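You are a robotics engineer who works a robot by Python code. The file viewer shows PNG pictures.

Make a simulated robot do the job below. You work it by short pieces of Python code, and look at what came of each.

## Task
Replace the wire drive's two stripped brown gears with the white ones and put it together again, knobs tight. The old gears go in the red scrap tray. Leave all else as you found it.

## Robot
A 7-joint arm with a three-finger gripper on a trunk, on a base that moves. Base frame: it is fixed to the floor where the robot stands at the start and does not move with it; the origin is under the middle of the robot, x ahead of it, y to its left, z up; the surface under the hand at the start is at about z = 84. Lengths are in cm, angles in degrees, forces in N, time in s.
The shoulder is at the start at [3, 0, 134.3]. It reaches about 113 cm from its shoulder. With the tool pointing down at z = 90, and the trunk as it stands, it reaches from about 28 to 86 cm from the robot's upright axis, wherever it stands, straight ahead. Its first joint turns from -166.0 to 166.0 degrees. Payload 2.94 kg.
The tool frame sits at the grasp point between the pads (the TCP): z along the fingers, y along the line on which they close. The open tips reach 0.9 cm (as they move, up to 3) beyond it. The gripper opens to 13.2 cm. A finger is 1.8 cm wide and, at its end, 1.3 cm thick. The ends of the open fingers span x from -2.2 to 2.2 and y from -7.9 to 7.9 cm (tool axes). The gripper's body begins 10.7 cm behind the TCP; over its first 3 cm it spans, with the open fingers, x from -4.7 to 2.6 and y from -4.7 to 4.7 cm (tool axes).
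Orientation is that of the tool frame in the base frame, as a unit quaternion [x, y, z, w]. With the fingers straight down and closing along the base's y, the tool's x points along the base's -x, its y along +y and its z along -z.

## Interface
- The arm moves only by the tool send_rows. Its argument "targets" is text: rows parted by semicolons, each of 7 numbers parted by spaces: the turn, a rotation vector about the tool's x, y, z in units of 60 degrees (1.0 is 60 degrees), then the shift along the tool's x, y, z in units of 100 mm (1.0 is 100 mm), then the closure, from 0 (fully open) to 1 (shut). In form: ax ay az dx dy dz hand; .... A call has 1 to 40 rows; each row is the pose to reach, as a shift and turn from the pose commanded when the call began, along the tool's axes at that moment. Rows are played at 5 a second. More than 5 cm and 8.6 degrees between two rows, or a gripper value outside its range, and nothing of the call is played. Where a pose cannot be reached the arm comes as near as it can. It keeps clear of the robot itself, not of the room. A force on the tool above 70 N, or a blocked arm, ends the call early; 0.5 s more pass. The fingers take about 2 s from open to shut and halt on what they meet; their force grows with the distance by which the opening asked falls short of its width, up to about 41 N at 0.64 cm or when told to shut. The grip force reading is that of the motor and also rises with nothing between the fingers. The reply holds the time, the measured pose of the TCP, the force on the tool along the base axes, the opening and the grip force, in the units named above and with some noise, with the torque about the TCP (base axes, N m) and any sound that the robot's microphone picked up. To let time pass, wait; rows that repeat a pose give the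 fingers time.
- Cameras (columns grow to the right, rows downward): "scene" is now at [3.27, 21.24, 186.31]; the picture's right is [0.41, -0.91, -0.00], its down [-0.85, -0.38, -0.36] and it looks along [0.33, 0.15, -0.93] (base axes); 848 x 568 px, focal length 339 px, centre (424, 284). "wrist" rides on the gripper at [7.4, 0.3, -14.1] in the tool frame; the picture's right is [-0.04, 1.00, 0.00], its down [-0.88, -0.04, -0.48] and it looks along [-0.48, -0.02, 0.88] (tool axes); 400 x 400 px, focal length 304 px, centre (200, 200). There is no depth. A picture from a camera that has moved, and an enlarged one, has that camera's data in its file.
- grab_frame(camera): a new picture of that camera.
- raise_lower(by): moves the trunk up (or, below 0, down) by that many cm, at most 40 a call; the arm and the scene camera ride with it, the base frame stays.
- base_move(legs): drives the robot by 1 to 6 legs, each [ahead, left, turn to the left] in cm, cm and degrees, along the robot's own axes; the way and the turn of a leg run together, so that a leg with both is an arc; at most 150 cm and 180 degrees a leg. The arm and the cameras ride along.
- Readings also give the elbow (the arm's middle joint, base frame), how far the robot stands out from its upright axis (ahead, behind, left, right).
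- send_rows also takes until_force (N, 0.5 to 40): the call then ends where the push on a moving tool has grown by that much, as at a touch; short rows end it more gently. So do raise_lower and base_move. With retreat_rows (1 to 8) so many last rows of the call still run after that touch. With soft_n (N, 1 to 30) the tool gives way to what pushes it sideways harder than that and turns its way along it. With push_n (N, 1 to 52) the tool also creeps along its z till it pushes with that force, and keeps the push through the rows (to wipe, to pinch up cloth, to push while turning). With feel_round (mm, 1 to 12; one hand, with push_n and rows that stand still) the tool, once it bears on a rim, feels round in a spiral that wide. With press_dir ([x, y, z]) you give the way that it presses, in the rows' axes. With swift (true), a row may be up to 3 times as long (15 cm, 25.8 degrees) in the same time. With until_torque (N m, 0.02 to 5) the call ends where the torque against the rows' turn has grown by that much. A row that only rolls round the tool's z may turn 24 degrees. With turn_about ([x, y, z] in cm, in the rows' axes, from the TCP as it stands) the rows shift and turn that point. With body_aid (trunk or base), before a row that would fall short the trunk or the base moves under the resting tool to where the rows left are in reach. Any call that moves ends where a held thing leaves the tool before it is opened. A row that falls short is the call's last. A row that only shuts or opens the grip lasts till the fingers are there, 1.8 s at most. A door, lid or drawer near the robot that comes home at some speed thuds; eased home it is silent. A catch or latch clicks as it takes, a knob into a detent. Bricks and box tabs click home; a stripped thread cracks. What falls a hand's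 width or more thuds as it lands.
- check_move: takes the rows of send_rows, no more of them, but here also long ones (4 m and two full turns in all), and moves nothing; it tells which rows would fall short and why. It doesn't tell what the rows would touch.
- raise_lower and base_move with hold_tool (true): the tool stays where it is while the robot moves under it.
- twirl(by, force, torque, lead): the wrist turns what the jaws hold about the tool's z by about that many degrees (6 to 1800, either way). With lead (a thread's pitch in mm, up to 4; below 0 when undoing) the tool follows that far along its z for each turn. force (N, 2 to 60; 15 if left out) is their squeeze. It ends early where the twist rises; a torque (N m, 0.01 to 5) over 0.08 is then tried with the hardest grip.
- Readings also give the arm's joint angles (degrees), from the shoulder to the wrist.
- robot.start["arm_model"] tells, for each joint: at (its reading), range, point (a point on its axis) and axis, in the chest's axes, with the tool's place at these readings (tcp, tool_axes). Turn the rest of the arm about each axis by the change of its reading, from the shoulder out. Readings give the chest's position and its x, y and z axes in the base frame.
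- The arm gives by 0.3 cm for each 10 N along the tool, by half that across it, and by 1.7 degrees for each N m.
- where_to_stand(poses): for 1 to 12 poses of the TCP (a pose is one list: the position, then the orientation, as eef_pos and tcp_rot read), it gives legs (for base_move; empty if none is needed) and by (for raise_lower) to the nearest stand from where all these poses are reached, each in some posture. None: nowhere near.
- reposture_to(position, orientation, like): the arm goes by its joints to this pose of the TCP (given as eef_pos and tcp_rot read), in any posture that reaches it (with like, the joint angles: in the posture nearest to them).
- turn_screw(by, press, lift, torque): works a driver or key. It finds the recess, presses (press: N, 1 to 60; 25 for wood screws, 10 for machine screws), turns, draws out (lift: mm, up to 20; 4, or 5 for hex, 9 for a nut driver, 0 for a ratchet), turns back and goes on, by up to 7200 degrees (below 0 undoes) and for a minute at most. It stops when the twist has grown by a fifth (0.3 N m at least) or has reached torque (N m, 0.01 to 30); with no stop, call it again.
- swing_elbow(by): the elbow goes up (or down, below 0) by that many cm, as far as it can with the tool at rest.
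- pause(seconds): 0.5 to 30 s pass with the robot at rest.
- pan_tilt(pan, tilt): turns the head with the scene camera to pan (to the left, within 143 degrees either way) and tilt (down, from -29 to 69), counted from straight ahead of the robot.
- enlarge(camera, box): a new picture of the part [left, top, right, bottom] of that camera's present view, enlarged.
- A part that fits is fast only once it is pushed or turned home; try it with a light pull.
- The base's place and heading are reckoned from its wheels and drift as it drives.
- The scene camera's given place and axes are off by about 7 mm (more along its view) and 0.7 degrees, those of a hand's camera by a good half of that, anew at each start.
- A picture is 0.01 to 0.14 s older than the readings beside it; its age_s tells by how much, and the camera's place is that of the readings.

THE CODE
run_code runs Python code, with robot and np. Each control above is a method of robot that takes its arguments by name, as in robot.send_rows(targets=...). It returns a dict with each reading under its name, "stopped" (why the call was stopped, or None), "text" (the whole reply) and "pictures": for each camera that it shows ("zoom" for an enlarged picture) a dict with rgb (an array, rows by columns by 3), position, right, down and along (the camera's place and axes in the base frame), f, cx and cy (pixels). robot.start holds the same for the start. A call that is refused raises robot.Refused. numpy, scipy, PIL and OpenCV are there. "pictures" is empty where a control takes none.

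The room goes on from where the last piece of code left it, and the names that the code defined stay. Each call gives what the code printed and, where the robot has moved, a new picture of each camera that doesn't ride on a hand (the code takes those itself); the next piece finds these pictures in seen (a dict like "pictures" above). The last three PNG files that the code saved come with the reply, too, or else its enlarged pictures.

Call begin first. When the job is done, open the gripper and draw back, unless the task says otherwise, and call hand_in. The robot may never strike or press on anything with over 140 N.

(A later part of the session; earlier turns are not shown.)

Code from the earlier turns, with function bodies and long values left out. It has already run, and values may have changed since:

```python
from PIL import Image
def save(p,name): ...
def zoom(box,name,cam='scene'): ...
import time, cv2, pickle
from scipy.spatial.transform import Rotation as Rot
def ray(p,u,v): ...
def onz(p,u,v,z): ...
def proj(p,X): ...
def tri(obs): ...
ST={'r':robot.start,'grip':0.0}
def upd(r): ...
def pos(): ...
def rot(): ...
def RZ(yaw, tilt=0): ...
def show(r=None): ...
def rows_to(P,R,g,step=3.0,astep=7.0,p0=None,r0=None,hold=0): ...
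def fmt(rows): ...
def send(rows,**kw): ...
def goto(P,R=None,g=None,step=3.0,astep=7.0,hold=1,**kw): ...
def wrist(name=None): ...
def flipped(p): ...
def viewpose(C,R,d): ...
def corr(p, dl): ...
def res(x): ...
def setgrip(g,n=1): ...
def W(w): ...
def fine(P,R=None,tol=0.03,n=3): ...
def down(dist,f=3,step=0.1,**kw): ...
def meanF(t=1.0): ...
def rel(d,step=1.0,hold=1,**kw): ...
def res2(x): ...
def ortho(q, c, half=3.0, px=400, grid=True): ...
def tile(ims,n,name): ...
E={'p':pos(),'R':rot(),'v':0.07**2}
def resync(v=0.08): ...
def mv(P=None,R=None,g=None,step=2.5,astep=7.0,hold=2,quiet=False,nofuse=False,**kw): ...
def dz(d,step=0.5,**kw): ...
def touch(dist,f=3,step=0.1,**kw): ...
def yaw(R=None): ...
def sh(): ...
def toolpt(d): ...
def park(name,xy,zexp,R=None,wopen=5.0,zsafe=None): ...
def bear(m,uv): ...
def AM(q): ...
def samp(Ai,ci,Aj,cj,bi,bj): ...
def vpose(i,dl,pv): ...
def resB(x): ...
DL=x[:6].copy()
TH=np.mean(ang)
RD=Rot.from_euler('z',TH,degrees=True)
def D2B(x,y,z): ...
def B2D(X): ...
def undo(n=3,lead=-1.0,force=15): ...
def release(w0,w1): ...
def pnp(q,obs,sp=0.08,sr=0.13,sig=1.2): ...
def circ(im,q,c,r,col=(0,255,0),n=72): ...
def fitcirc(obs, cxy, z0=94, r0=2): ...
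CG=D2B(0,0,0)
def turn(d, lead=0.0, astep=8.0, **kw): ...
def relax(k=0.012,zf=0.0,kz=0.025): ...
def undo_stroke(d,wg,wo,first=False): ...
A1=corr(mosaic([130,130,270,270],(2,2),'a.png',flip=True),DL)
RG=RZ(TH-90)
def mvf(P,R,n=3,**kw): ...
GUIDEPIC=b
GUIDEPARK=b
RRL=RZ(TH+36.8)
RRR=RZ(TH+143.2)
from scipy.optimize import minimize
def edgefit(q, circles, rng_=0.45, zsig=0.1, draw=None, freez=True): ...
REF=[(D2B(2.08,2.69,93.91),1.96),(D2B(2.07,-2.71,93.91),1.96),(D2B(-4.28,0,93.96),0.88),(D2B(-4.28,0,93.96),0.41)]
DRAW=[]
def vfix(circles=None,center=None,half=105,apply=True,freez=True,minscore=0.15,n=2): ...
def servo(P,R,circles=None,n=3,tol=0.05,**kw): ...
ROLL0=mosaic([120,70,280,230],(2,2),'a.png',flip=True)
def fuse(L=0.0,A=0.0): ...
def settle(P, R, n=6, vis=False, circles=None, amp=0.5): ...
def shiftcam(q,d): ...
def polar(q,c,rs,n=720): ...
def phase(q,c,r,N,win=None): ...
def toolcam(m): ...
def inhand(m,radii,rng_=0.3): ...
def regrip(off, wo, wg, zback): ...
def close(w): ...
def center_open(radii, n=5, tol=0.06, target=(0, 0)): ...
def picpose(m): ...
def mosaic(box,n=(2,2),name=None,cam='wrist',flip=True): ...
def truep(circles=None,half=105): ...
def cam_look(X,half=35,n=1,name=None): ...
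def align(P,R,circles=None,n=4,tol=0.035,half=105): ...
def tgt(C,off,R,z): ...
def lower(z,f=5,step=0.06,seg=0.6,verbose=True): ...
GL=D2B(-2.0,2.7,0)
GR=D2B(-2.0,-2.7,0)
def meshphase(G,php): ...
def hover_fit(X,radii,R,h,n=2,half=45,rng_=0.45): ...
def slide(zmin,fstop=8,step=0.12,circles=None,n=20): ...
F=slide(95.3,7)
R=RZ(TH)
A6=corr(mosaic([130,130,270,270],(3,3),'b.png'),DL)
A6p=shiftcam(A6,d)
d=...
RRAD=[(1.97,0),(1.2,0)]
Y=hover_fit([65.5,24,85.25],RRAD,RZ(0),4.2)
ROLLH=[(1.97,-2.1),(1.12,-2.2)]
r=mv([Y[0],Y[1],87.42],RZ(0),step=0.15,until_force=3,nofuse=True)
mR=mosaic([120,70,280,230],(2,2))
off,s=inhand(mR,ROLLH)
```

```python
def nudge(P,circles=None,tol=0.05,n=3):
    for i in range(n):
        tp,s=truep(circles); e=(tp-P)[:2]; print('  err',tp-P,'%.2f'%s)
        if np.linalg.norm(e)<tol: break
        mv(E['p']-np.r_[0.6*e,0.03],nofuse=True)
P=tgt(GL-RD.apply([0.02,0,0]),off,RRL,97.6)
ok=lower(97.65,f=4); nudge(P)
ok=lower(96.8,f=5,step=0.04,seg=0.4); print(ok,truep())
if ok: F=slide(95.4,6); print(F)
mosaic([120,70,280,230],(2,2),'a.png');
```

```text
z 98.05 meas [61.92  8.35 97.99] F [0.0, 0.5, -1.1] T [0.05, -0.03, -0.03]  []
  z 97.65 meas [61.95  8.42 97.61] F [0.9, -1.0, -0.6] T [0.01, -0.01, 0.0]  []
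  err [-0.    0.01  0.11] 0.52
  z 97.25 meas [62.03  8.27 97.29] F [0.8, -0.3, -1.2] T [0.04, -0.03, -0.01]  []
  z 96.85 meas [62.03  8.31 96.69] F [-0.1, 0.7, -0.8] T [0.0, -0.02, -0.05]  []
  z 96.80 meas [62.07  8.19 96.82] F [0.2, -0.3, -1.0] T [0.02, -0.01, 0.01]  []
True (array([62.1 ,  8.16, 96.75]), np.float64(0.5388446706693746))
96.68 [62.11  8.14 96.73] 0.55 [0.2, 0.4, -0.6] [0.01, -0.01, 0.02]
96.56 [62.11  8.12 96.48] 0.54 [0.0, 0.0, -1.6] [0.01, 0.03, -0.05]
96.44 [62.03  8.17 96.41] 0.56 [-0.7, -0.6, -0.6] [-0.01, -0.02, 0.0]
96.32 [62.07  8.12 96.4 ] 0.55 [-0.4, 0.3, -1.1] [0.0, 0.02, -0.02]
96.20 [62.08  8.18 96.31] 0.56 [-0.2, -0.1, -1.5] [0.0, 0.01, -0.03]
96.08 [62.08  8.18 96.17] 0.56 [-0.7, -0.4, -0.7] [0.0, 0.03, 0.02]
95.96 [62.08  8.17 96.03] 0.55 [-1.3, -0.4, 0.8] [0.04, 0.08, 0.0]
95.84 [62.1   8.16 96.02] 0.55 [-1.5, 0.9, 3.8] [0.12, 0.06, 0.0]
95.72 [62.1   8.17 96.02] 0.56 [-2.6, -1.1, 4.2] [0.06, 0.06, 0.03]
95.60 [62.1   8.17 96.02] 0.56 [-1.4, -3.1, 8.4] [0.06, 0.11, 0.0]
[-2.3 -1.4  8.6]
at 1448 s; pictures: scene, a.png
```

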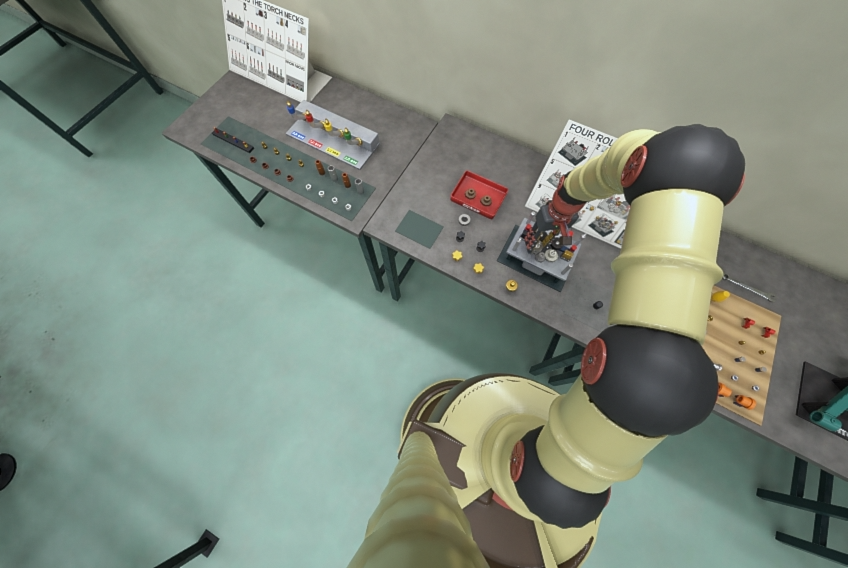

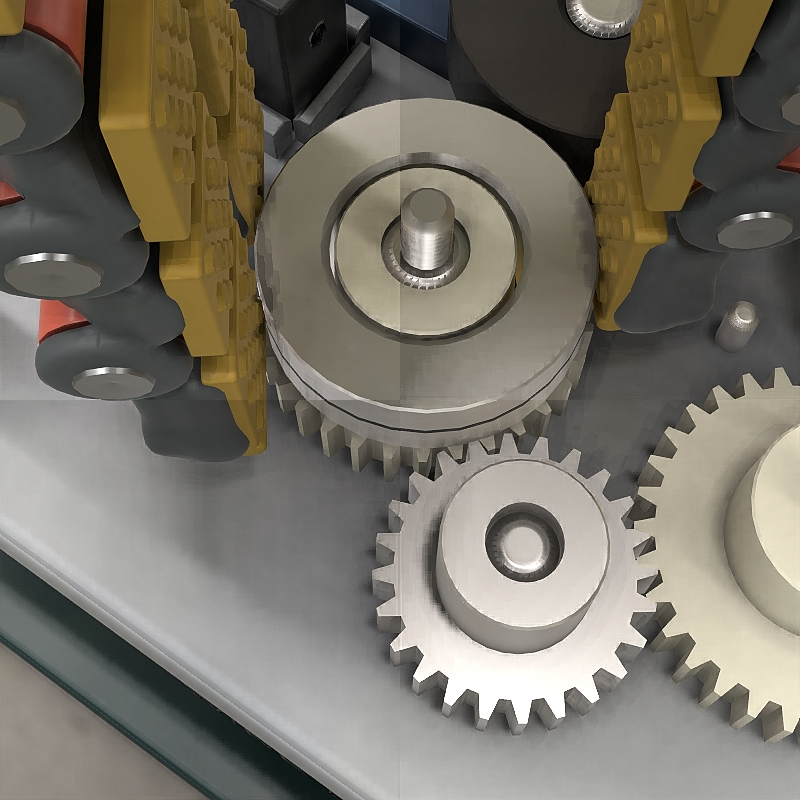

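```python
mv(E['p']+[0,0,0.3],nofuse=True); release(4.1,4.7); dz(3,0.3); dz(7,1.5)
mv([66.5,33,106],RZ(0)); setgrip(W(5.2),2); mv([66.5,33,92],RZ(0))
Y=hover_fit([66.5,33,85.3],RRAD,RZ(0),4.2)
r=mv([Y[0],Y[1],87.42],RZ(0),step=0.15,until_force=3,nofuse=True); sh(); assert not r['stopped']
center_open(ROLLH,target=(0,0.02)); close(3.9); sh()
dz(3,0.3); mR=mosaic([120,70,280,230],(2,2))
off,s=inhand(mR,ROLLH); print(off,s); Image.fromarray(DRAW[0]).save('a.png')
mv([66.5,33,106]); mv([63,18,106],RZ(70)); mv([*GR[:2],106],RRR); mv(tgt(GR,off,RRR,100),RRR)
P=tgt(GR-RD.apply([0.04,0.02,0]),off,RRR,97.6)
align([P[0],P[1],98.7],RRR)
ok=lower(97.65,f=4); nudge(P)
ok=lower(96.7,f=5,step=0.04,seg=0.4); print(ok,truep())
if ok: F=slide(95.4,6); print(F)
mosaic([120,70,280,230],(2,2),'b.png');
```

```text
hover [0.41 0.2  0.  ] 0.59
  hover [ 0.01 -0.04  0.  ] 0.59
t 1468.6 pos [67.02, 33.17, 87.2] yaw/pitch/roll [0.2 0.1 0.3] F [0.2, 0.2, 0.0] T [-0.01, 0.0, -0.02] w 5.24 ff 0.0 stop None
   est [66.84 33.09 87.42] yaw 0.0
  open offset [-0.12 -0.06  0.  ] 0.52
  open offset [ 0.02 -0.1   0.  ] 0.46
t 1472.7 pos [66.86, 33.25, 87.29] yaw/pitch/roll [0.3 0.3 0.1] F [0.3, -0.3, 1.2] T [-0.02, 0.0, 0.01] w 3.89 ff 39.2 stop None
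   est [66.77 33.04 87.42] yaw 0.0
[ 0.09 -0.01  0.  ] 0.35734345818313856
  align err [ 0.1  -0.12  0.05] score 0.59
  align err [-0.03 -0.07  0.01] score 0.59
  align err [ 0.02 -0.01  0.06] score 0.57
  z 98.14 meas [61.46  2.76 97.9 ] F [0.3, 0.7, -1.4] T [0.03, -0.01, 0.0]  []
  z 97.65 meas [61.48  2.71 97.5 ] F [-0.5, -0.2, -1.3] T [-0.01, -0.04, -0.01]  []
  err [ 0.02 -0.08 -0.03] 0.63
  err [ 0.03  0.   -0.06] 0.62
  z 97.22 meas [61.46  2.82 97.15] F [0.6, 1.0, -1.2] T [-0.01, 0.0, 0.03]  []
  z 96.82 meas [61.38  2.95 96.72] F [-1.5, 2.0, -0.6] T [0.09, 0.1, 0.01]  []
  z 96.70 meas [61.48  2.82 96.67] F [-1.6, 1.6, -0.2] T [0.05, 0.12, -0.02]  []
True (array([61.58,  2.67, 96.72]), np.float64(0.6082012302103488))
96.58 [61.58  2.68 96.63] 0.62 [-2.6, 1.7, 0.4] [0.03, 0.11, -0.02]
96.46 [61.57  2.72 96.42] 0.62 [-1.5, -0.9, -0.9] [0.01, 0.05, 0.03]
96.34 [61.57  2.74 96.33] 0.61 [-0.7, 0.0, -0.2] [-0.01, -0.03, -0.01]
96.22 [61.57  2.78 96.21] 0.57 [-0.3, -0.3, -0.5] [-0.01, 0.06, 0.0]
96.10 [61.57  2.76 96.06] 0.59 [-2.8, 1.2, -1.2] [0.05, 0.06, -0.02]
95.98 [61.58  2.74 96.  ] 0.57 [-3.0, 0.6, -0.5] [0.02, 0.09, 0.0]
95.86 [61.5   2.76 95.9 ] 0.58 [0.2, 0.6, -0.9] [-0.03, -0.01, -0.03]
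95.74 [61.55  2.72 95.82] 0.58 [-1.0, -0.5, -0.7] [0.01, 0.0, 0.0]
95.62 [61.55  2.71 95.82] 0.57 [-2.0, 2.0, 3.7] [-0.02, 0.06, -0.01]
95.50 [61.53  2.75 95.74] 0.54 [-1.0, 1.5, 8.7] [-0.11, 0.06, 0.0]
[-2.5  2.   7.2]
at 1518 s; pictures: scene, a.png, b.png
```

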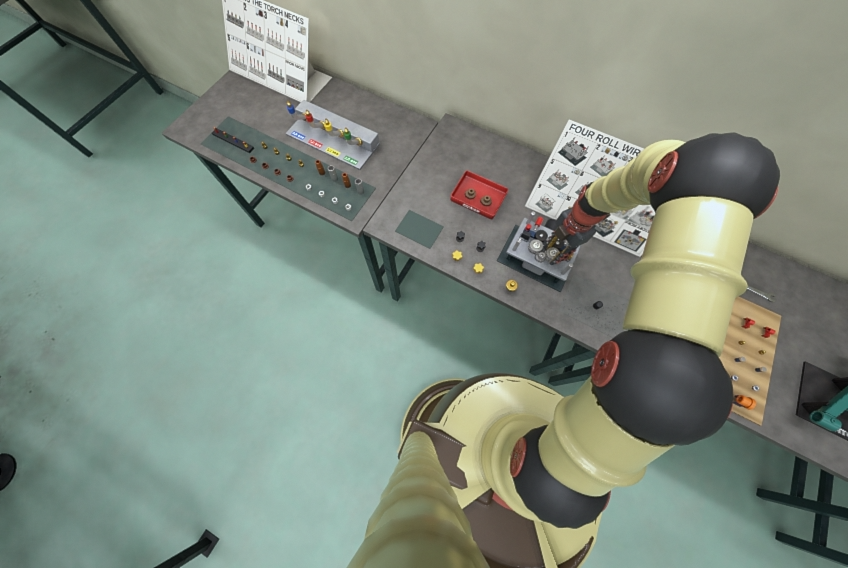

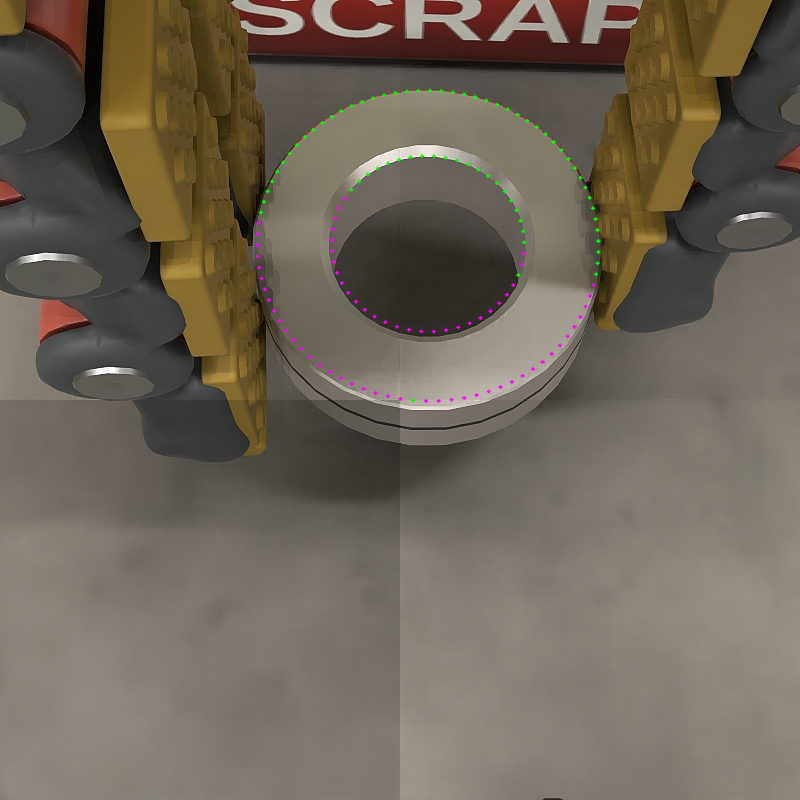

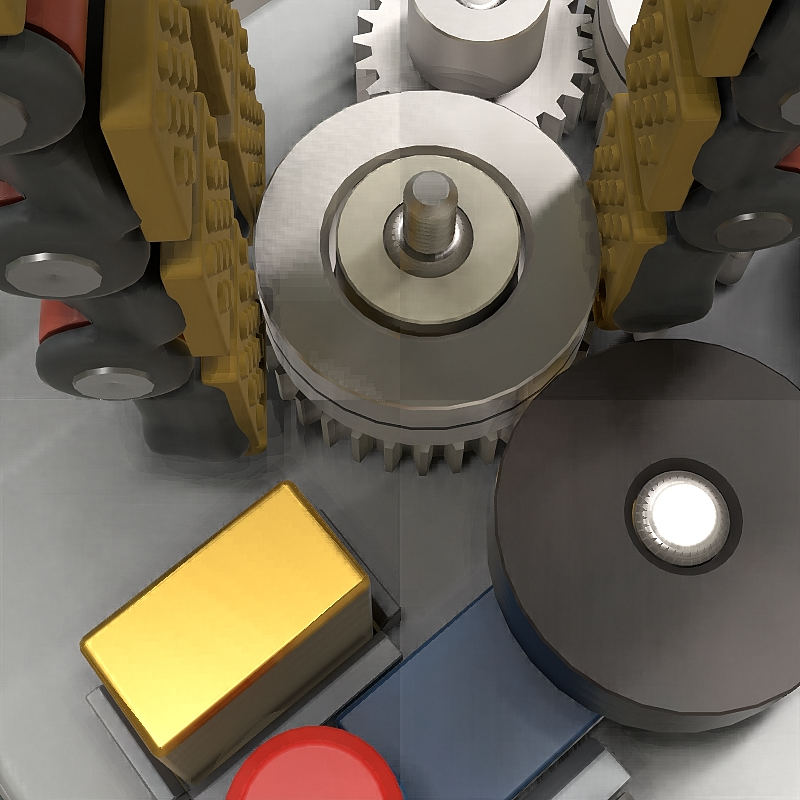

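```python
mv(E['p']+[0,0,0.3],nofuse=True); release(4.1,4.7); dz(3,0.3); dz(7,1.5); setgrip(0.0)
R=RZ(TH); mv(viewpose(D2B(-1,0,94),R,29),R); upd(robot.pause(seconds=0.6)); 
A7=corr(mosaic([130,130,270,270],(2,2),'b.png'),DL); d,s=edgefit(A7,REF); A7p=shiftcam(A7,d)
for G in (GL,GR):
    d,s=edgefit(A7p,[(G+[0,0,93.9],1.97),(G+[0,0,93.8],1.12)],0.2,freez=False); print(RD.inv().apply(d),s)
GUIDEPIC['tcp'],GUIDEPIC['R']=picpose(GUIDEPIC); GUIDEPARK['tcp'],GUIDEPARK['R']=picpose(GUIDEPARK)
for z in (-3.0,-3.1,-3.2,-3.3): print(z,inhand(GUIDEPIC,[(1.76,z),(0.52,z+1.66)]),inhand(GUIDEPARK,[(1.76,z),(0.52,z+1.66)]))
Image.fromarray(DRAW[0]).save('a.png')
q=toolcam(GUIDEPIC); print([onz(q,*uv,-5.92) for uv in ((392,459),(480,458))])
q=toolcam(GUIDEPARK); print([onz(q,*uv,-6.0) for uv in ((388,455),(472,449))])
setgrip(W(3.0),2); mv([49.5,10,106],RG); mv([49.5,10,94],RG)
```

```text
[-0.03  0.04  0.  ] 0.7010396703059182
[-0.08 -0.05  0.  ] 0.6963635578628558
-3.0 (array([-0.27, -0.  ,  0.  ]), np.float64(0.35504624810840824)) (array([-0.19, -0.07,  0.  ]), np.float64(0.5126541510293647))
-3.1 (array([-0.23, -0.01,  0.  ]), np.float64(0.37317383959514666)) (array([-0.17, -0.02,  0.  ]), np.float64(0.5195693536347211))
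-3.2 (array([-0.18, -0.01,  0.  ]), np.float64(0.37841391484782005)) (array([-0.11, -0.06,  0.  ]), np.float64(0.536594566764643))
-3.3 (array([-0.14, -0.02,  0.  ]), np.float64(0.3906838887282421)) (array([-0.06, -0.01,  0.  ]), np.float64(0.5073979290788659))
[array([-1.37,  0.48, -5.92]), array([-1.41, -0.69, -5.92])]
[array([-1.29,  0.53, -6.  ]), array([-1.26, -0.6 , -6.  ])]
at 1539 s; pictures: scene, b.png, a.png
```

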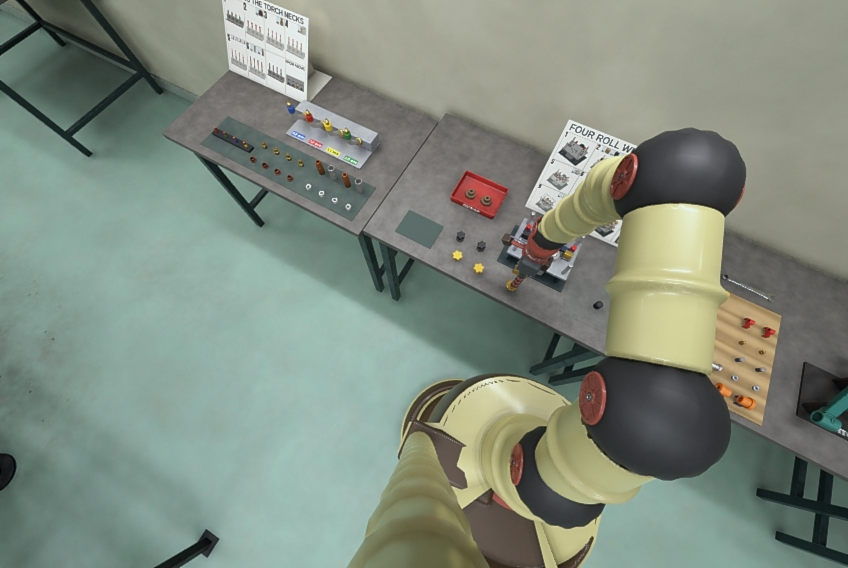

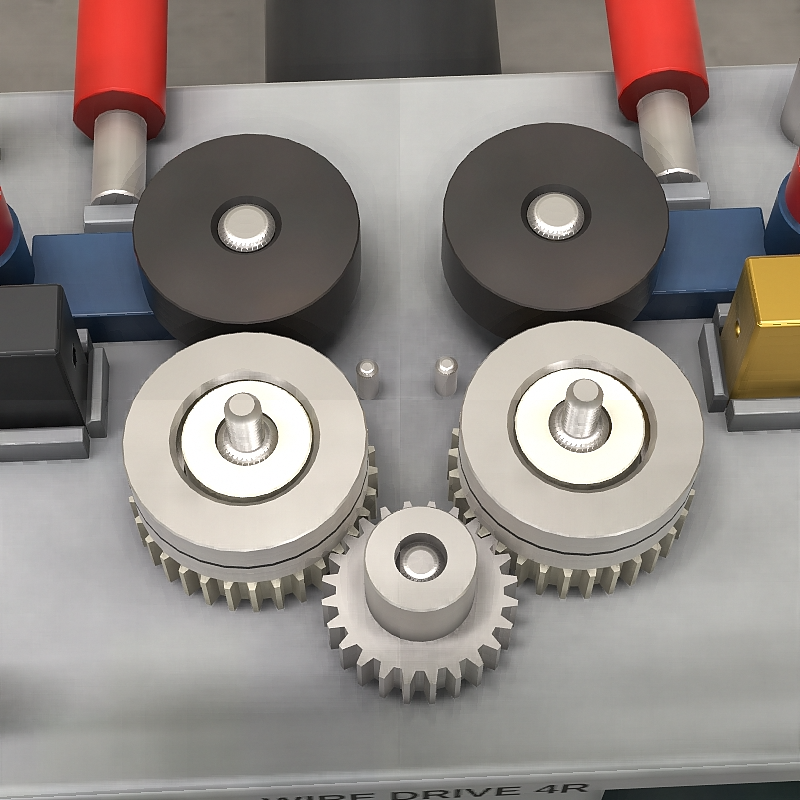

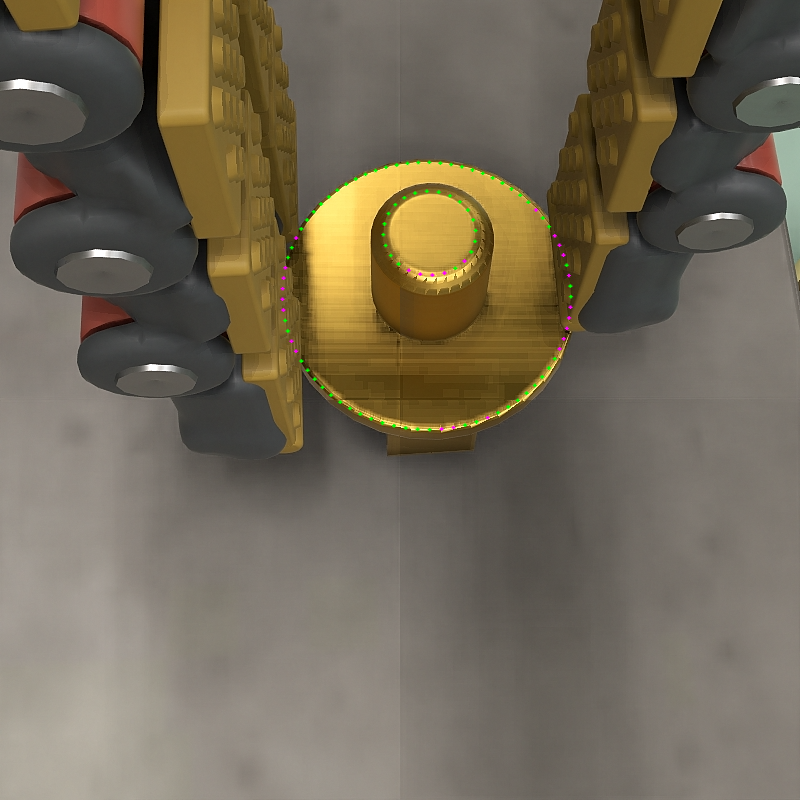

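```python
GRADG=[(1.76,0),(0.5,1.66)]
Y=hover_fit([49.5,10,86.7],GRADG,RG,5.8)
r=mv([Y[0],Y[1],89.95],RG,step=0.15,until_force=3,nofuse=True); sh(); assert not r['stopped']
setgrip(W(2.2),2)
GUH=[(1.76,-3.25),(0.5,-1.59)]
center_open(GUH,target=(0,0.0),tol=0.04); m0=mosaic([150,95,250,195],(2,2),'a.png')
setgrip(W(1.75),2); setgrip(W(1.4),2); setgrip(W(1.05),3); setgrip(1.0,2); sh()
dz(2,0.2); mU=mosaic([150,95,250,195],(2,2),'b.png')
for z in (-3.1,-3.2,-3.3,-3.4): print(z,inhand(mU,[(1.76,z),(0.5,z+1.66)]))
```

```text
hover [-0.1  -0.01  0.  ] 0.61
  hover [ 0.04 -0.01  0.  ] 0.62
t 1545.1 pos [49.47, 10.19, 89.92] yaw/pitch/roll [-94.9   0.   -0. ] F [0.2, 0.3, 0.0] T [0.02, -0.01, -0.01] w 2.98 ff 0.0 stop None
   est [49.48 10.06 89.95] yaw -94.8
  open offset [0.07 0.19 0.  ] 0.42
  open offset [ 0.06 -0.    0.  ] 0.37
  open offset [-0.08  0.05  0.  ] 0.43
  open offset [ 0.08 -0.07  0.  ] 0.41
  open offset [-0.03  0.    0.  ] 0.40
t 1552.8 pos [49.67, 10.06, 89.96] yaw/pitch/roll [-94.9  -0.1   0.2] F [-0.6, 0.8, 0.7] T [0.0, -0.02, 0.01] w 1.22 ff 37.8 stop None
   est [49.57  9.97 89.95] yaw -94.8
-3.1 (array([-0.01,  0.06,  0.  ]), np.float64(0.27394329857535926))
-3.2 (array([0.09, 0.08, 0.  ]), np.float64(0.2737599731802071))
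-3.3 (array([0.11, 0.06, 0.  ]), np.float64(0.2957495653425364))
-3.4 (array([0.15, 0.06, 0.  ]), np.float64(0.3075503528315061))
at 1556 s; pictures: scene, a.png, b.png
```

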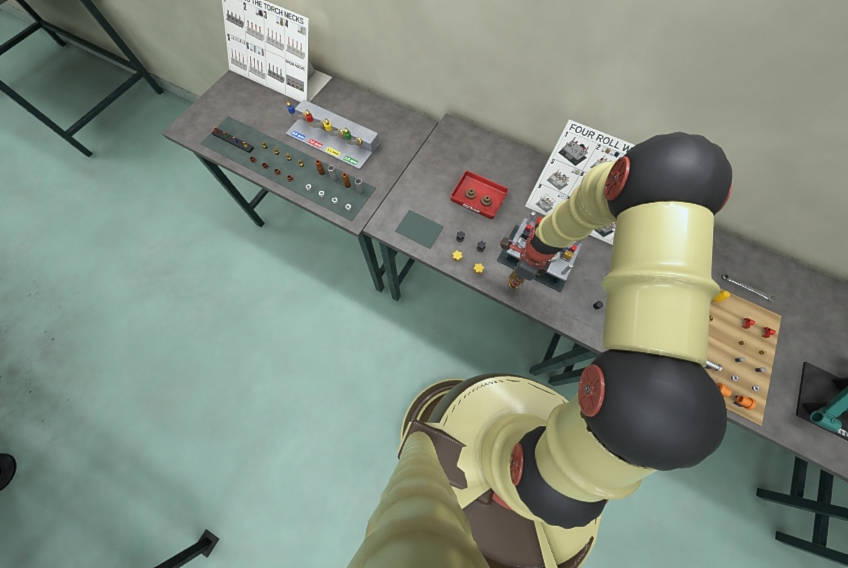

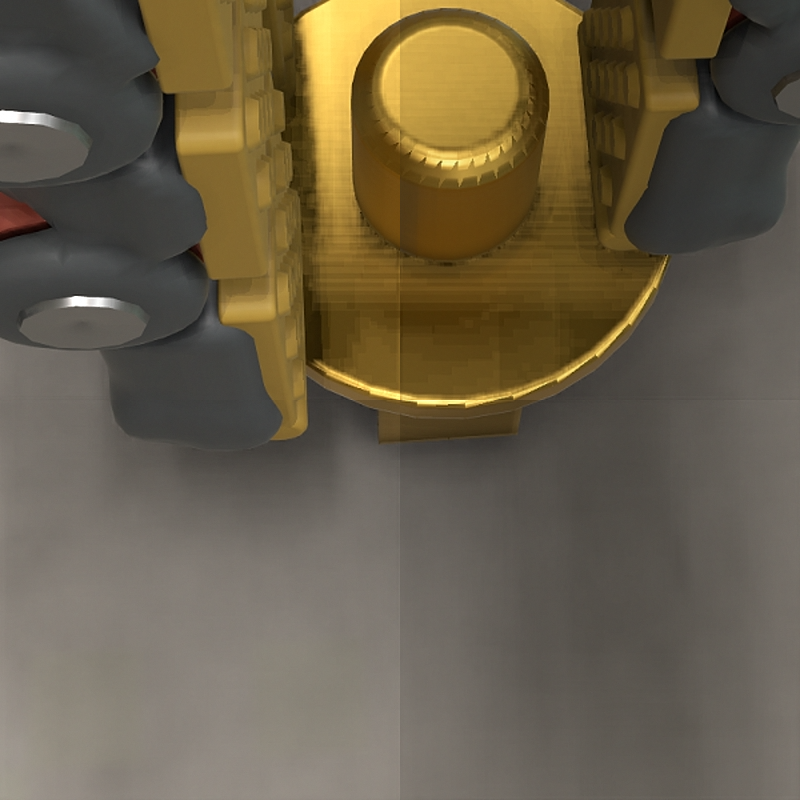

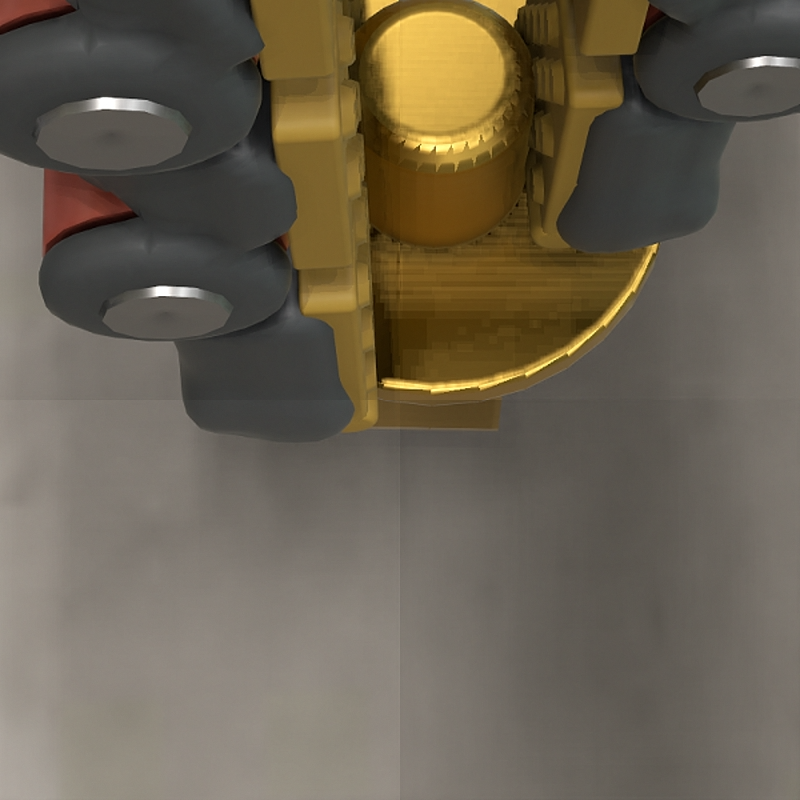

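```python
def edge_line(m,u0,u1,v0,hw=8):
    g=cv2.GaussianBlur(m['rgb'].astype(np.float32),(0,0),1.0); y=g[...,0]-g[...,2]
    pts=[]
    for u in range(u0,u1,3):
        col=y[v0-hw:v0+hw+1,u]; gr=-np.gradient(col); k=int(np.argmax(gr)); w=np.maximum(gr[max(0,k-2):k+3],0); pts.append((u+0.5,v0-hw+0.5+np.sum(np.arange(max(0,k-2),max(0,k-2)+len(w))*w)/w.sum()))
    return np.array(pts)
def block(m,u0,u1,v0,corner,z):
    q=toolcam(m); pts=np.array([onz(q,u,v,z) for u,v in edge_line(m,u0,u1,v0)]); k,b=np.polyfit(pts[:,1],pts[:,0],1)
    ang=-np.degrees(np.arctan(k)); c=onz(q,*corner,z); c[0]=k*c[1]+b
    return ang,c+Rot.from_euler('z',ang,degrees=True).apply([1.2,0.585,0])
print('first grip',block(GUIDEPIC,396,476,458,(480,458),-5.95),inhand(GUIDEPIC,GUH))
print('on table',block(m0,384,514,439,(518,434),-5.97),inhand(m0,GUH))
print('now',block(mU,380,494,429,(498,430),-5.97),inhand(mU,GUH))
Image.fromarray(cv2.resize(DRAW[0][300:480,330:600],None,fx=3,fy=3)).save('a.png')
```

```text
first grip (np.float64(1.8087699449516017), array([-0.17, -0.07, -5.95])) (array([-0.16, -0.01,  0.  ]), np.float64(0.3719303484384896))
on table (np.float64(1.1310944600688946), array([-0.05, -0.02, -5.97])) (array([-0.05,  0.01,  0.  ]), np.float64(0.32723292830442774))
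now (np.float64(-3.9756476178455595), array([ 0.05,  0.04, -5.97])) (array([0.09, 0.06, 0.  ]), np.float64(0.280580567835509))
at 1556 s; pictures: a.png
```

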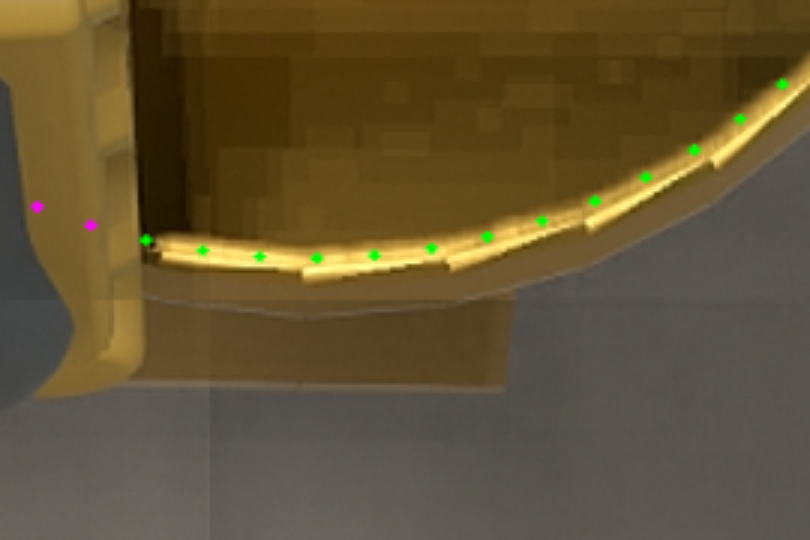

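```python
off=np.array([0.06,0.05]); Rg=RZ(TH-90+3.8)
mv([49.6,10,107],Rg); mv(D2B(0,0,107),Rg); mv(tgt(CG,off,Rg,102),Rg)
REF2=REF+[(GL+RD.apply([-0.03,0.04,93.9]),1.97),(GR+RD.apply([-0.08,-0.05,93.9]),1.97)]
P=tgt(CG,off,Rg,100.3)
align([P[0],P[1],100.7],Rg,REF2); Image.fromarray(DRAW[0]).save('a.png')
ok=lower(100.2,f=3); nudge(P,REF2)
ok=lower(98.7,f=3.5,step=0.04,seg=0.4); print(ok); tp,s=truep(REF2); print(tp-P)
mosaic([120,70,280,230],(2,2),'b.png');
```

```text
align err [ 0.11 -0.04 -0.03] score 0.42
  align err [ 0.04 -0.01 -0.02] score 0.41
  align err [ 0.06 -0.04 -0.02] score 0.41
  align err [ 0.02  0.04 -0.01] score 0.41
  z 100.20 meas [ 63.7    5.39 100.16] F [-0.4, -0.4, -0.6] T [-0.03, 0.04, -0.02]  []
  err [-0.1   0.01 -0.13] 0.39
  err [-0.01 -0.03 -0.29] 0.41
  z 99.77 meas [63.6   5.41 99.74] F [0.4, 0.0, -0.9] T [0.02, 0.0, 0.01]  []
  z 99.37 meas [63.55  5.41 99.44] F [-0.4, 0.5, -1.3] T [-0.03, -0.01, 0.0]  []
  z 98.97 meas [63.82  5.38 99.03] F [0.4, -0.1, -0.9] T [0.03, 0.04, 0.02]  []
  z 98.70 meas [63.55  5.35 98.83] F [-0.3, -0.4, -1.7] T [0.0, -0.02, 0.0]  []
True
[-0.05 -0.01 -1.54]
at 1581 s; pictures: scene, a.png, b.png
```

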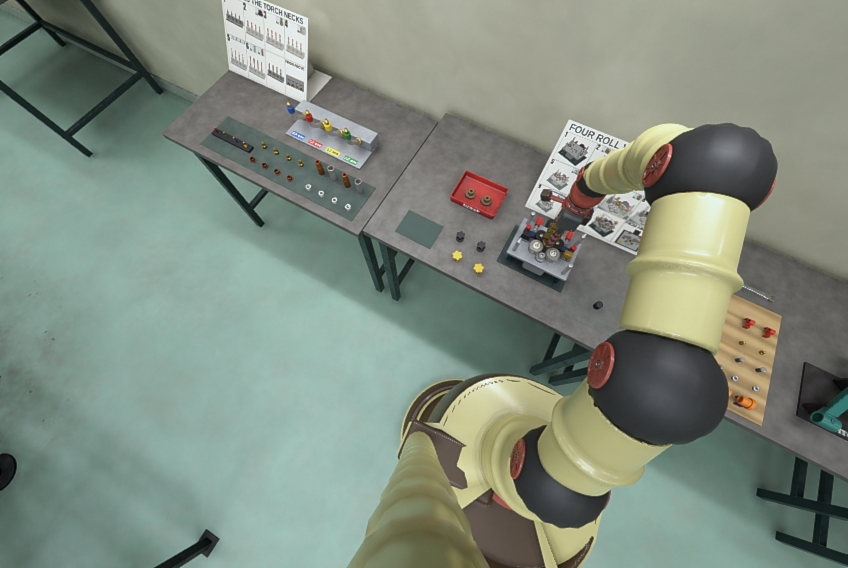

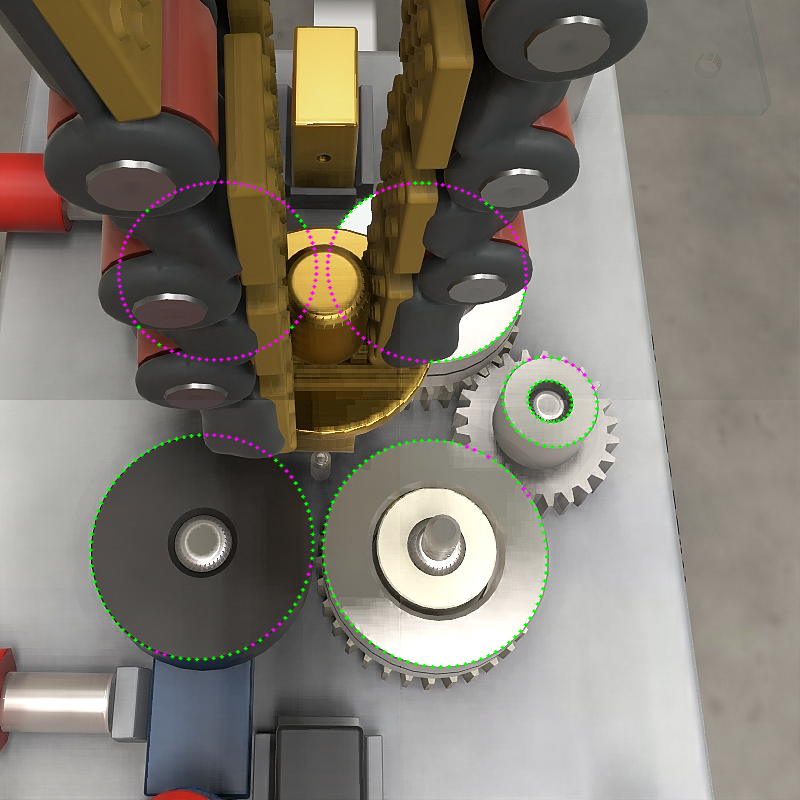

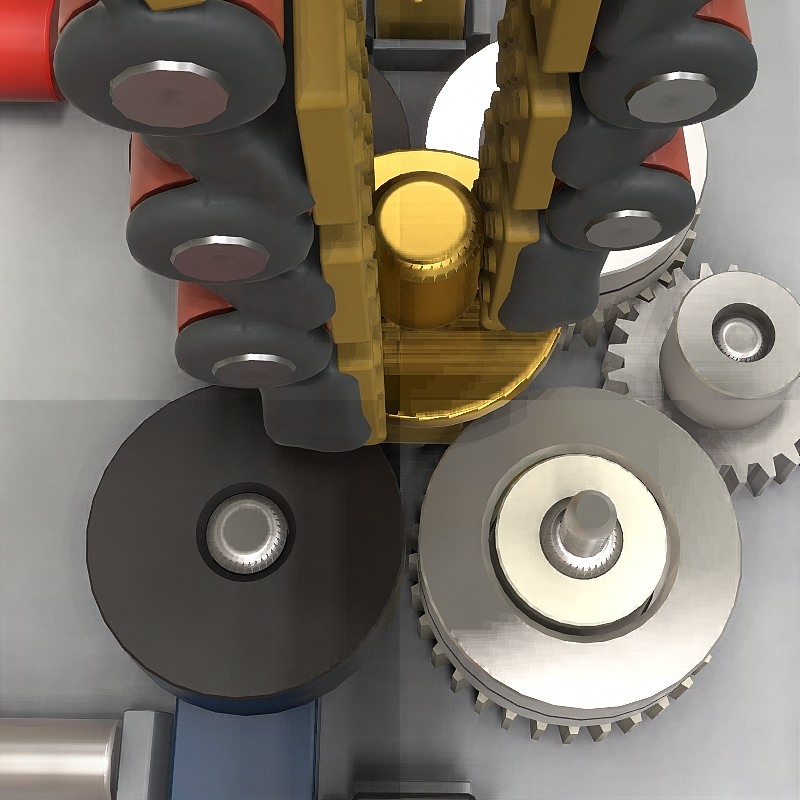

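```python
mv(E['p']+[0.03,0,-0.02],nofuse=True); print(P)
F=slide(97.0,5,step=0.12,circles=REF2); print(F)
m=mosaic([120,70,280,230],(2,2),'b.png'); print(inhand(m,GUH))
```

```text
[ 63.79   5.34 100.3 ]
98.56 [63.76  5.36 98.55] 0.42 [0.9, -0.1, -1.2] [0.01, -0.02, 0.01]
98.44 [63.77  5.35 98.45] 0.42 [-0.2, -0.1, -2.0] [-0.03, 0.01, -0.01]
98.32 [63.75  5.35 98.34] 0.41 [-0.5, -0.2, -1.9] [0.01, 0.01, -0.01]
98.20 [63.79  5.38 98.25] 0.44 [-1.9, -2.0, 2.4] [-0.14, 0.02, 0.01]
98.08 [63.76  5.37 97.99] 0.44 [0.5, -1.4, -1.2] [-0.1, -0.06, 0.02]
97.96 [63.81  5.33 97.9 ] 0.44 [-0.6, -0.3, -1.1] [0.0, 0.0, 0.0]
97.84 [63.75  5.34 97.8 ] 0.43 [-0.2, -0.7, -1.2] [0.0, -0.01, 0.0]
97.72 [63.74  5.28 97.7 ] 0.44 [0.2, 1.3, -1.7] [0.06, -0.05, 0.0]
97.60 [63.72  5.3  97.61] 0.42 [2.9, 0.6, 0.0] [0.01, -0.1, 0.01]
97.48 [63.72  5.27 97.52] 0.42 [1.7, 1.4, -1.3] [0.08, -0.07, 0.01]
97.36 [63.79  5.26 97.41] 0.41 [0.1, 0.0, -1.0] [-0.01, 0.02, -0.02]
97.24 [63.81  5.3  97.41] 0.41 [-0.1, -1.5, 1.8] [-0.02, 0.02, -0.01]
97.12 [63.8   5.28 97.4 ] 0.41 [0.0, 0.1, 5.8] [0.01, 0.03, 0.01]
[ 0.  -1.8  6.1]
(array([0.12, 0.08, 0.  ]), np.float64(0.3361072813912514))
at 1604 s; pictures: scene, b.png
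```

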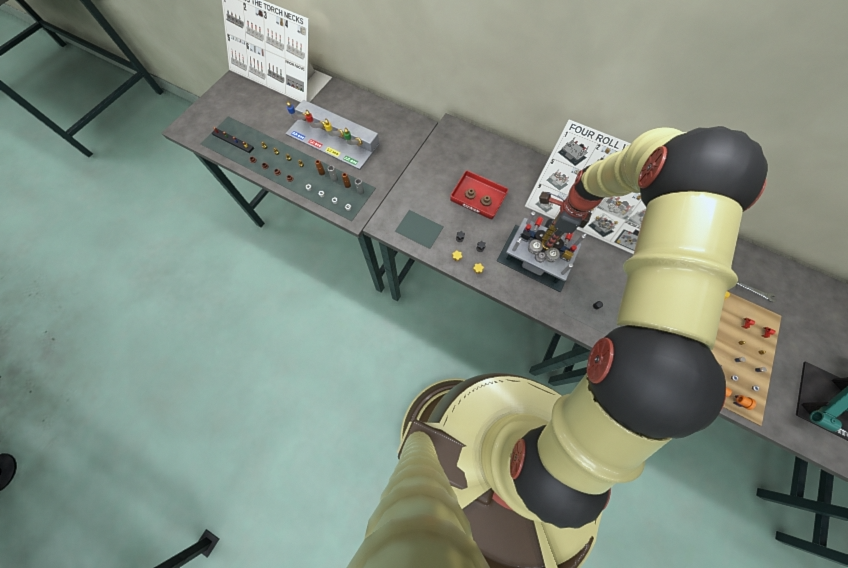

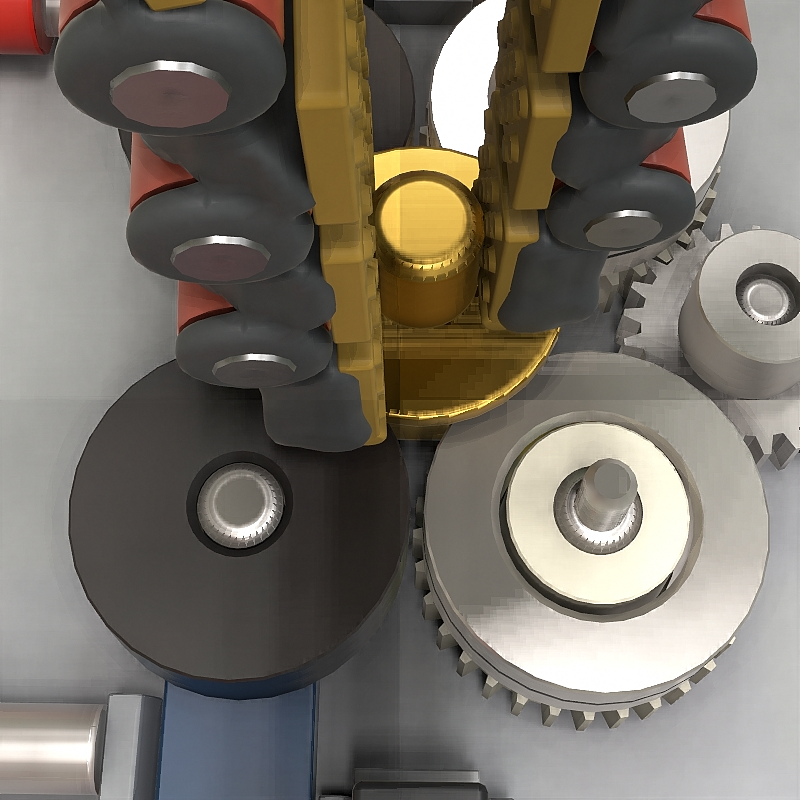

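```python
mv(E['p']+[0,0,0.2],nofuse=True); setgrip(W(1.5),2); setgrip(W(2.3),2); dz(3,0.3); dz(6,1.5); setgrip(0.0)
R=RZ(TH); mv(viewpose(D2B(-1,0,94),R,29),R); upd(robot.pause(seconds=0.6)); 
A8=corr(mosaic([130,130,270,270],(2,2),'b.png'),DL)
for nm,qq in (('before',A1),('now',A8)):
    d,s=edgefit(qq,REF); qp=shiftcam(qq,d)
    d,s=edgefit(qp,[(CG+[0,0,94.34],1.76)],0.2,freez=False); d2,s2=edgefit(qp,[(CG+[0,0,96.0],0.5)],0.2,freez=False); print(nm,RD.inv().apply(d),s,RD.inv().apply(d2),s2)
mv([59.5,32,106],RZ(0)); setgrip(W(4.4),2); mv([59.5,32,92.0],RZ(0)); sh()
m=mosaic([120,70,280,230],(2,2),'a.png')
```

```text
before [-0.   -0.01  0.  ] 0.7565025833309834 [-0.07 -0.03  0.  ] 0.4930087949727248
now [ 0.01 -0.01  0.  ] 0.7527201936759632 [-0.06 -0.03  0.  ] 0.5023151653881738
t 1623.3 pos [59.47, 31.95, 92.05] yaw/pitch/roll [ 0.1  0.2 -0. ] F [0.0, 1.0, -0.4] T [-0.05, 0.0, 0.02] w 4.31 ff 0.0 stop None
   est [59.46 31.96 92.04] yaw 0.0
at 1623 s; pictures: scene, b.png, a.png
```

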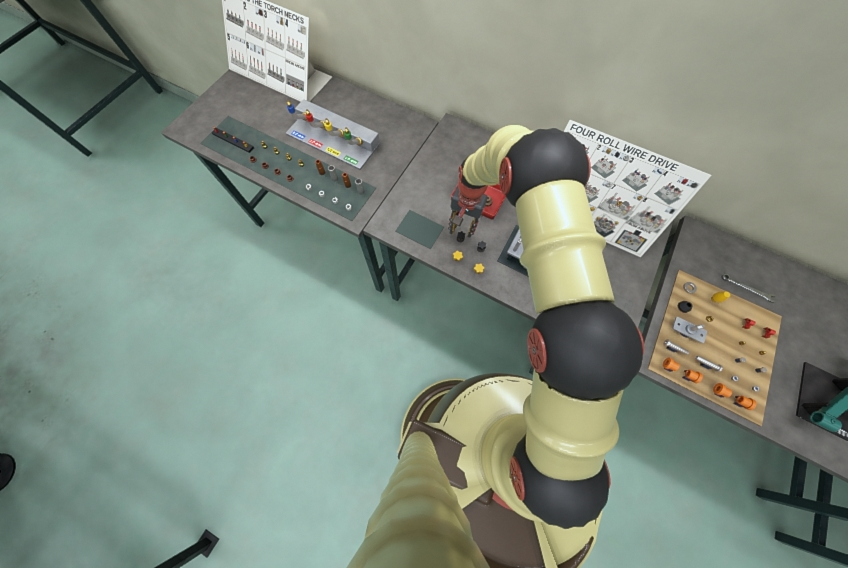

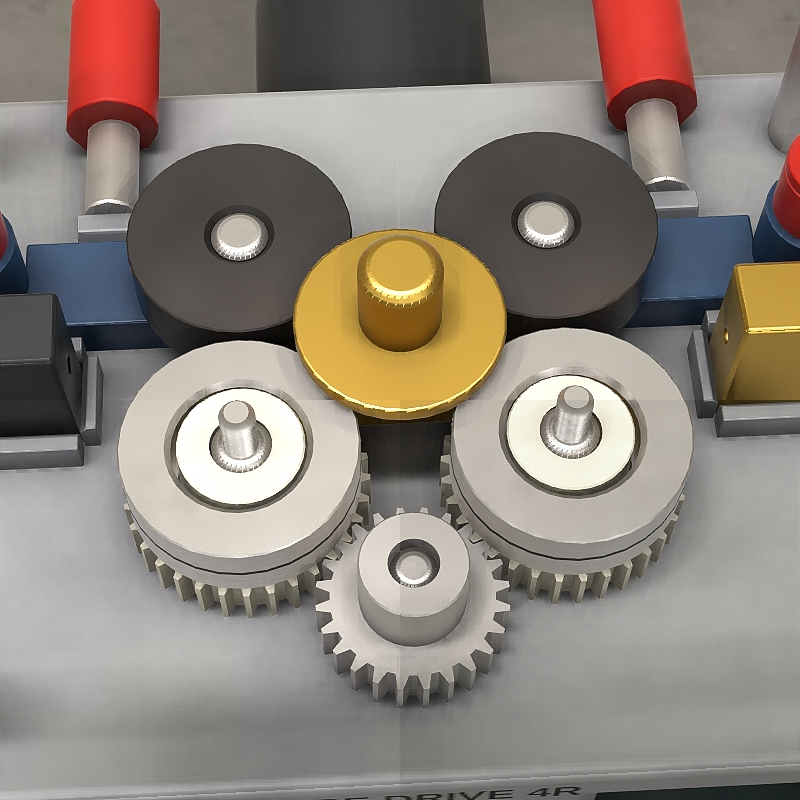

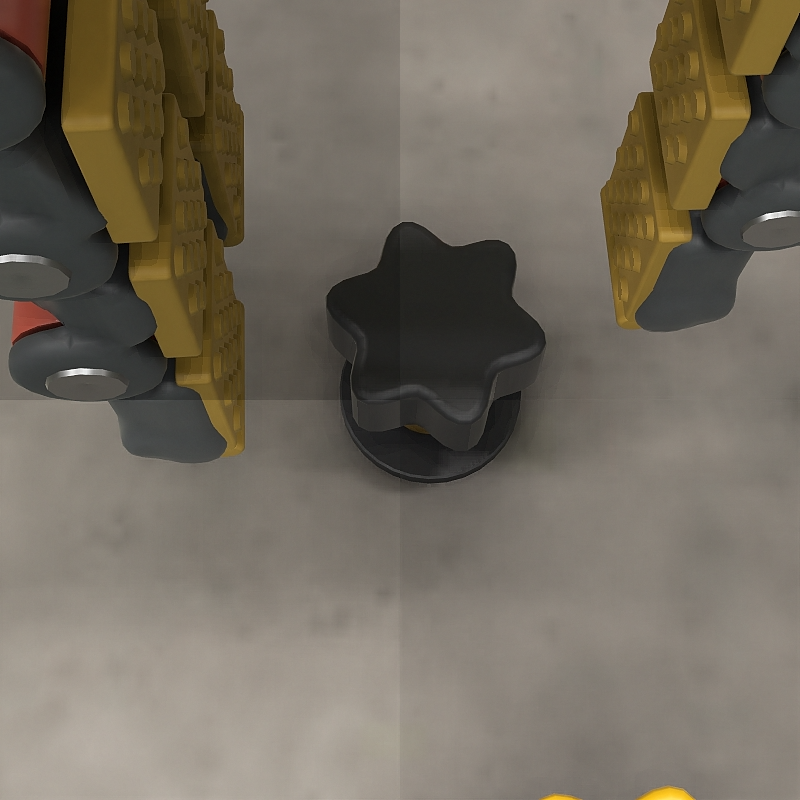

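```python
def starfit(q,c,r0,amp,extra=(),rng_=0.45):
    # q: a camera; c: guess of the top's centre. Uses the far outline of the top and any extra (r, dz) near arcs.
    g=np.log(q['rgb'].astype(np.float32)+25); A=np.c_[q['right'],q['down'],q['along']]
    def pj(X): d=(X-q['position'])@A; return d[...,:2]/d[...,2:]*q['f']+[q['cx']-0.5,q['cy']-0.5]
    c=np.array(c,float); v=c-q['position']; a0=np.arctan2(v[1],v[0])
    def curve(phi):
        a=a0+np.radians(np.linspace(-100,100,110)); 
        def f(a): r=r0+amp*np.cos(6*(a-np.radians(phi))); return c+np.c_[r*np.cos(a),r*np.sin(a),0*a-0.06]
        P=[f(a)];P2=[f(a+0.003)]
        for r,dzz in extra:
            b=a0+np.pi+np.radians(np.linspace(-65,65,40)); P.append(c+np.c_[r*np.cos(b),r*np.sin(b),0*b+dzz]); P2.append(c+np.c_[r*np.cos(b+.003),r*np.sin(b+.003),0*b+dzz])
        P=np.vstack(P); t=pj(np.vstack(P2))-pj(P); t/=np.linalg.norm(t,axis=1)[:,None]; return P,t
    ppc=q['f']/np.linalg.norm(v)
    def grads(sig):
        b=cv2.GaussianBlur(g,(0,0),sig); return cv2.Sobel(b,cv2.CV_32F,1,0)/8*sig,cv2.Sobel(b,cv2.CV_32F,0,1)/8*sig
    def score(D,phi,G,each=False):
        P,t=curve(phi); uv=pj(P[None]+np.atleast_2d(D)[:,None]).astype(np.float32)
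        gx=cv2.remap(G[0],uv[...,0],uv[...,1],cv2.INTER_LINEAR); gy=cv2.remap(G[1],uv[...,0],uv[...,1],cv2.INTER_LINEAR)
        gn=np.linalg.norm(-gx*t[None,:,1,None]+gy*t[None,:,0,None],axis=-1); gt=np.linalg.norm(gx*t[None,:,0,None]+gy*t[None,:,1,None],axis=-1)
        s=np.maximum(gn-gt,0); s=s/(s+0.12); return s if each else s.mean(1)
    G=grads(max(1.2,0.035*ppc)); xs=np.arange(-rng_,rng_+1e-6,0.04); D=np.array([[a,b,0] for a in xs for b in xs]); best=(-1,)
    for phi in np.arange(0,60,3.0):
        s=score(D,phi,G); k=np.argmax(s)
        if s[k]>best[0]: best=(s[k],D[k],phi)
    G=grads(max(1.0,0.015*ppc)); x0=np.r_[best[1][:2],best[2]/50]
    x=minimize(lambda x:-score(np.r_[x[:2],0],x[2]*50,G)[0],x0,method='Nelder-Mead',options=dict(initial_simplex=x0+np.r_[np.zeros((1,3)),0.03*np.eye(3)],xatol=0.002,fatol=1e-4)).x
    d=np.r_[x[:2],0]; im=q['rgb'].copy(); s=score(d,x[2]*50,G,True)[0]
    for (u,w),k in zip(pj(curve(x[2]*50)[0]+d),s): cv2.circle(im,(int(u*8),int(w*8)),10,(0,255,0) if k>0.3 else (255,0,255),-1,cv2.LINE_AA,3)
    DRAW.clear(); DRAW.append(im); return d,s.mean(),x[2]*50
KB=dict(r0=1.3,amp=0.17); KY=dict(r0=1.49,amp=0.2)
def knob_off(z,K,extra=()):
    m=mosaic([120,70,280,230],(2,2)); return starfit(toolcam(m),[0,0,z],extra=extra,**K)
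for z in (-4.7,-4.85,-5.0): print(z,knob_off(z,KB),knob_off(z,KB,[(1.35,-3.2)]))
Image.fromarray(DRAW[0]).save('a.png')
```

```text
-4.7 (array([ 0.1 , -0.16,  0.  ]), np.float64(0.6273460372248014), np.float64(14.028910980311126)) (array([ 0.11, -0.16,  0.  ]), np.float64(0.5125770267821773), np.float64(13.991304360662834))
-4.85 (array([ 0.17, -0.17,  0.  ]), np.float64(0.649605540607222), np.float64(14.008866646459555)) (array([ 0.18, -0.17,  0.  ]), np.float64(0.5695378864101931), np.float64(13.99033736303506))
-5.0 (array([ 0.24, -0.18,  0.  ]), np.float64(0.6506873283080461), np.float64(14.169049573888698)) (array([ 0.25, -0.18,  0.  ]), np.float64(0.6391700816263329), np.float64(14.2097253416768))
at 1623 s; pictures: a.png
```

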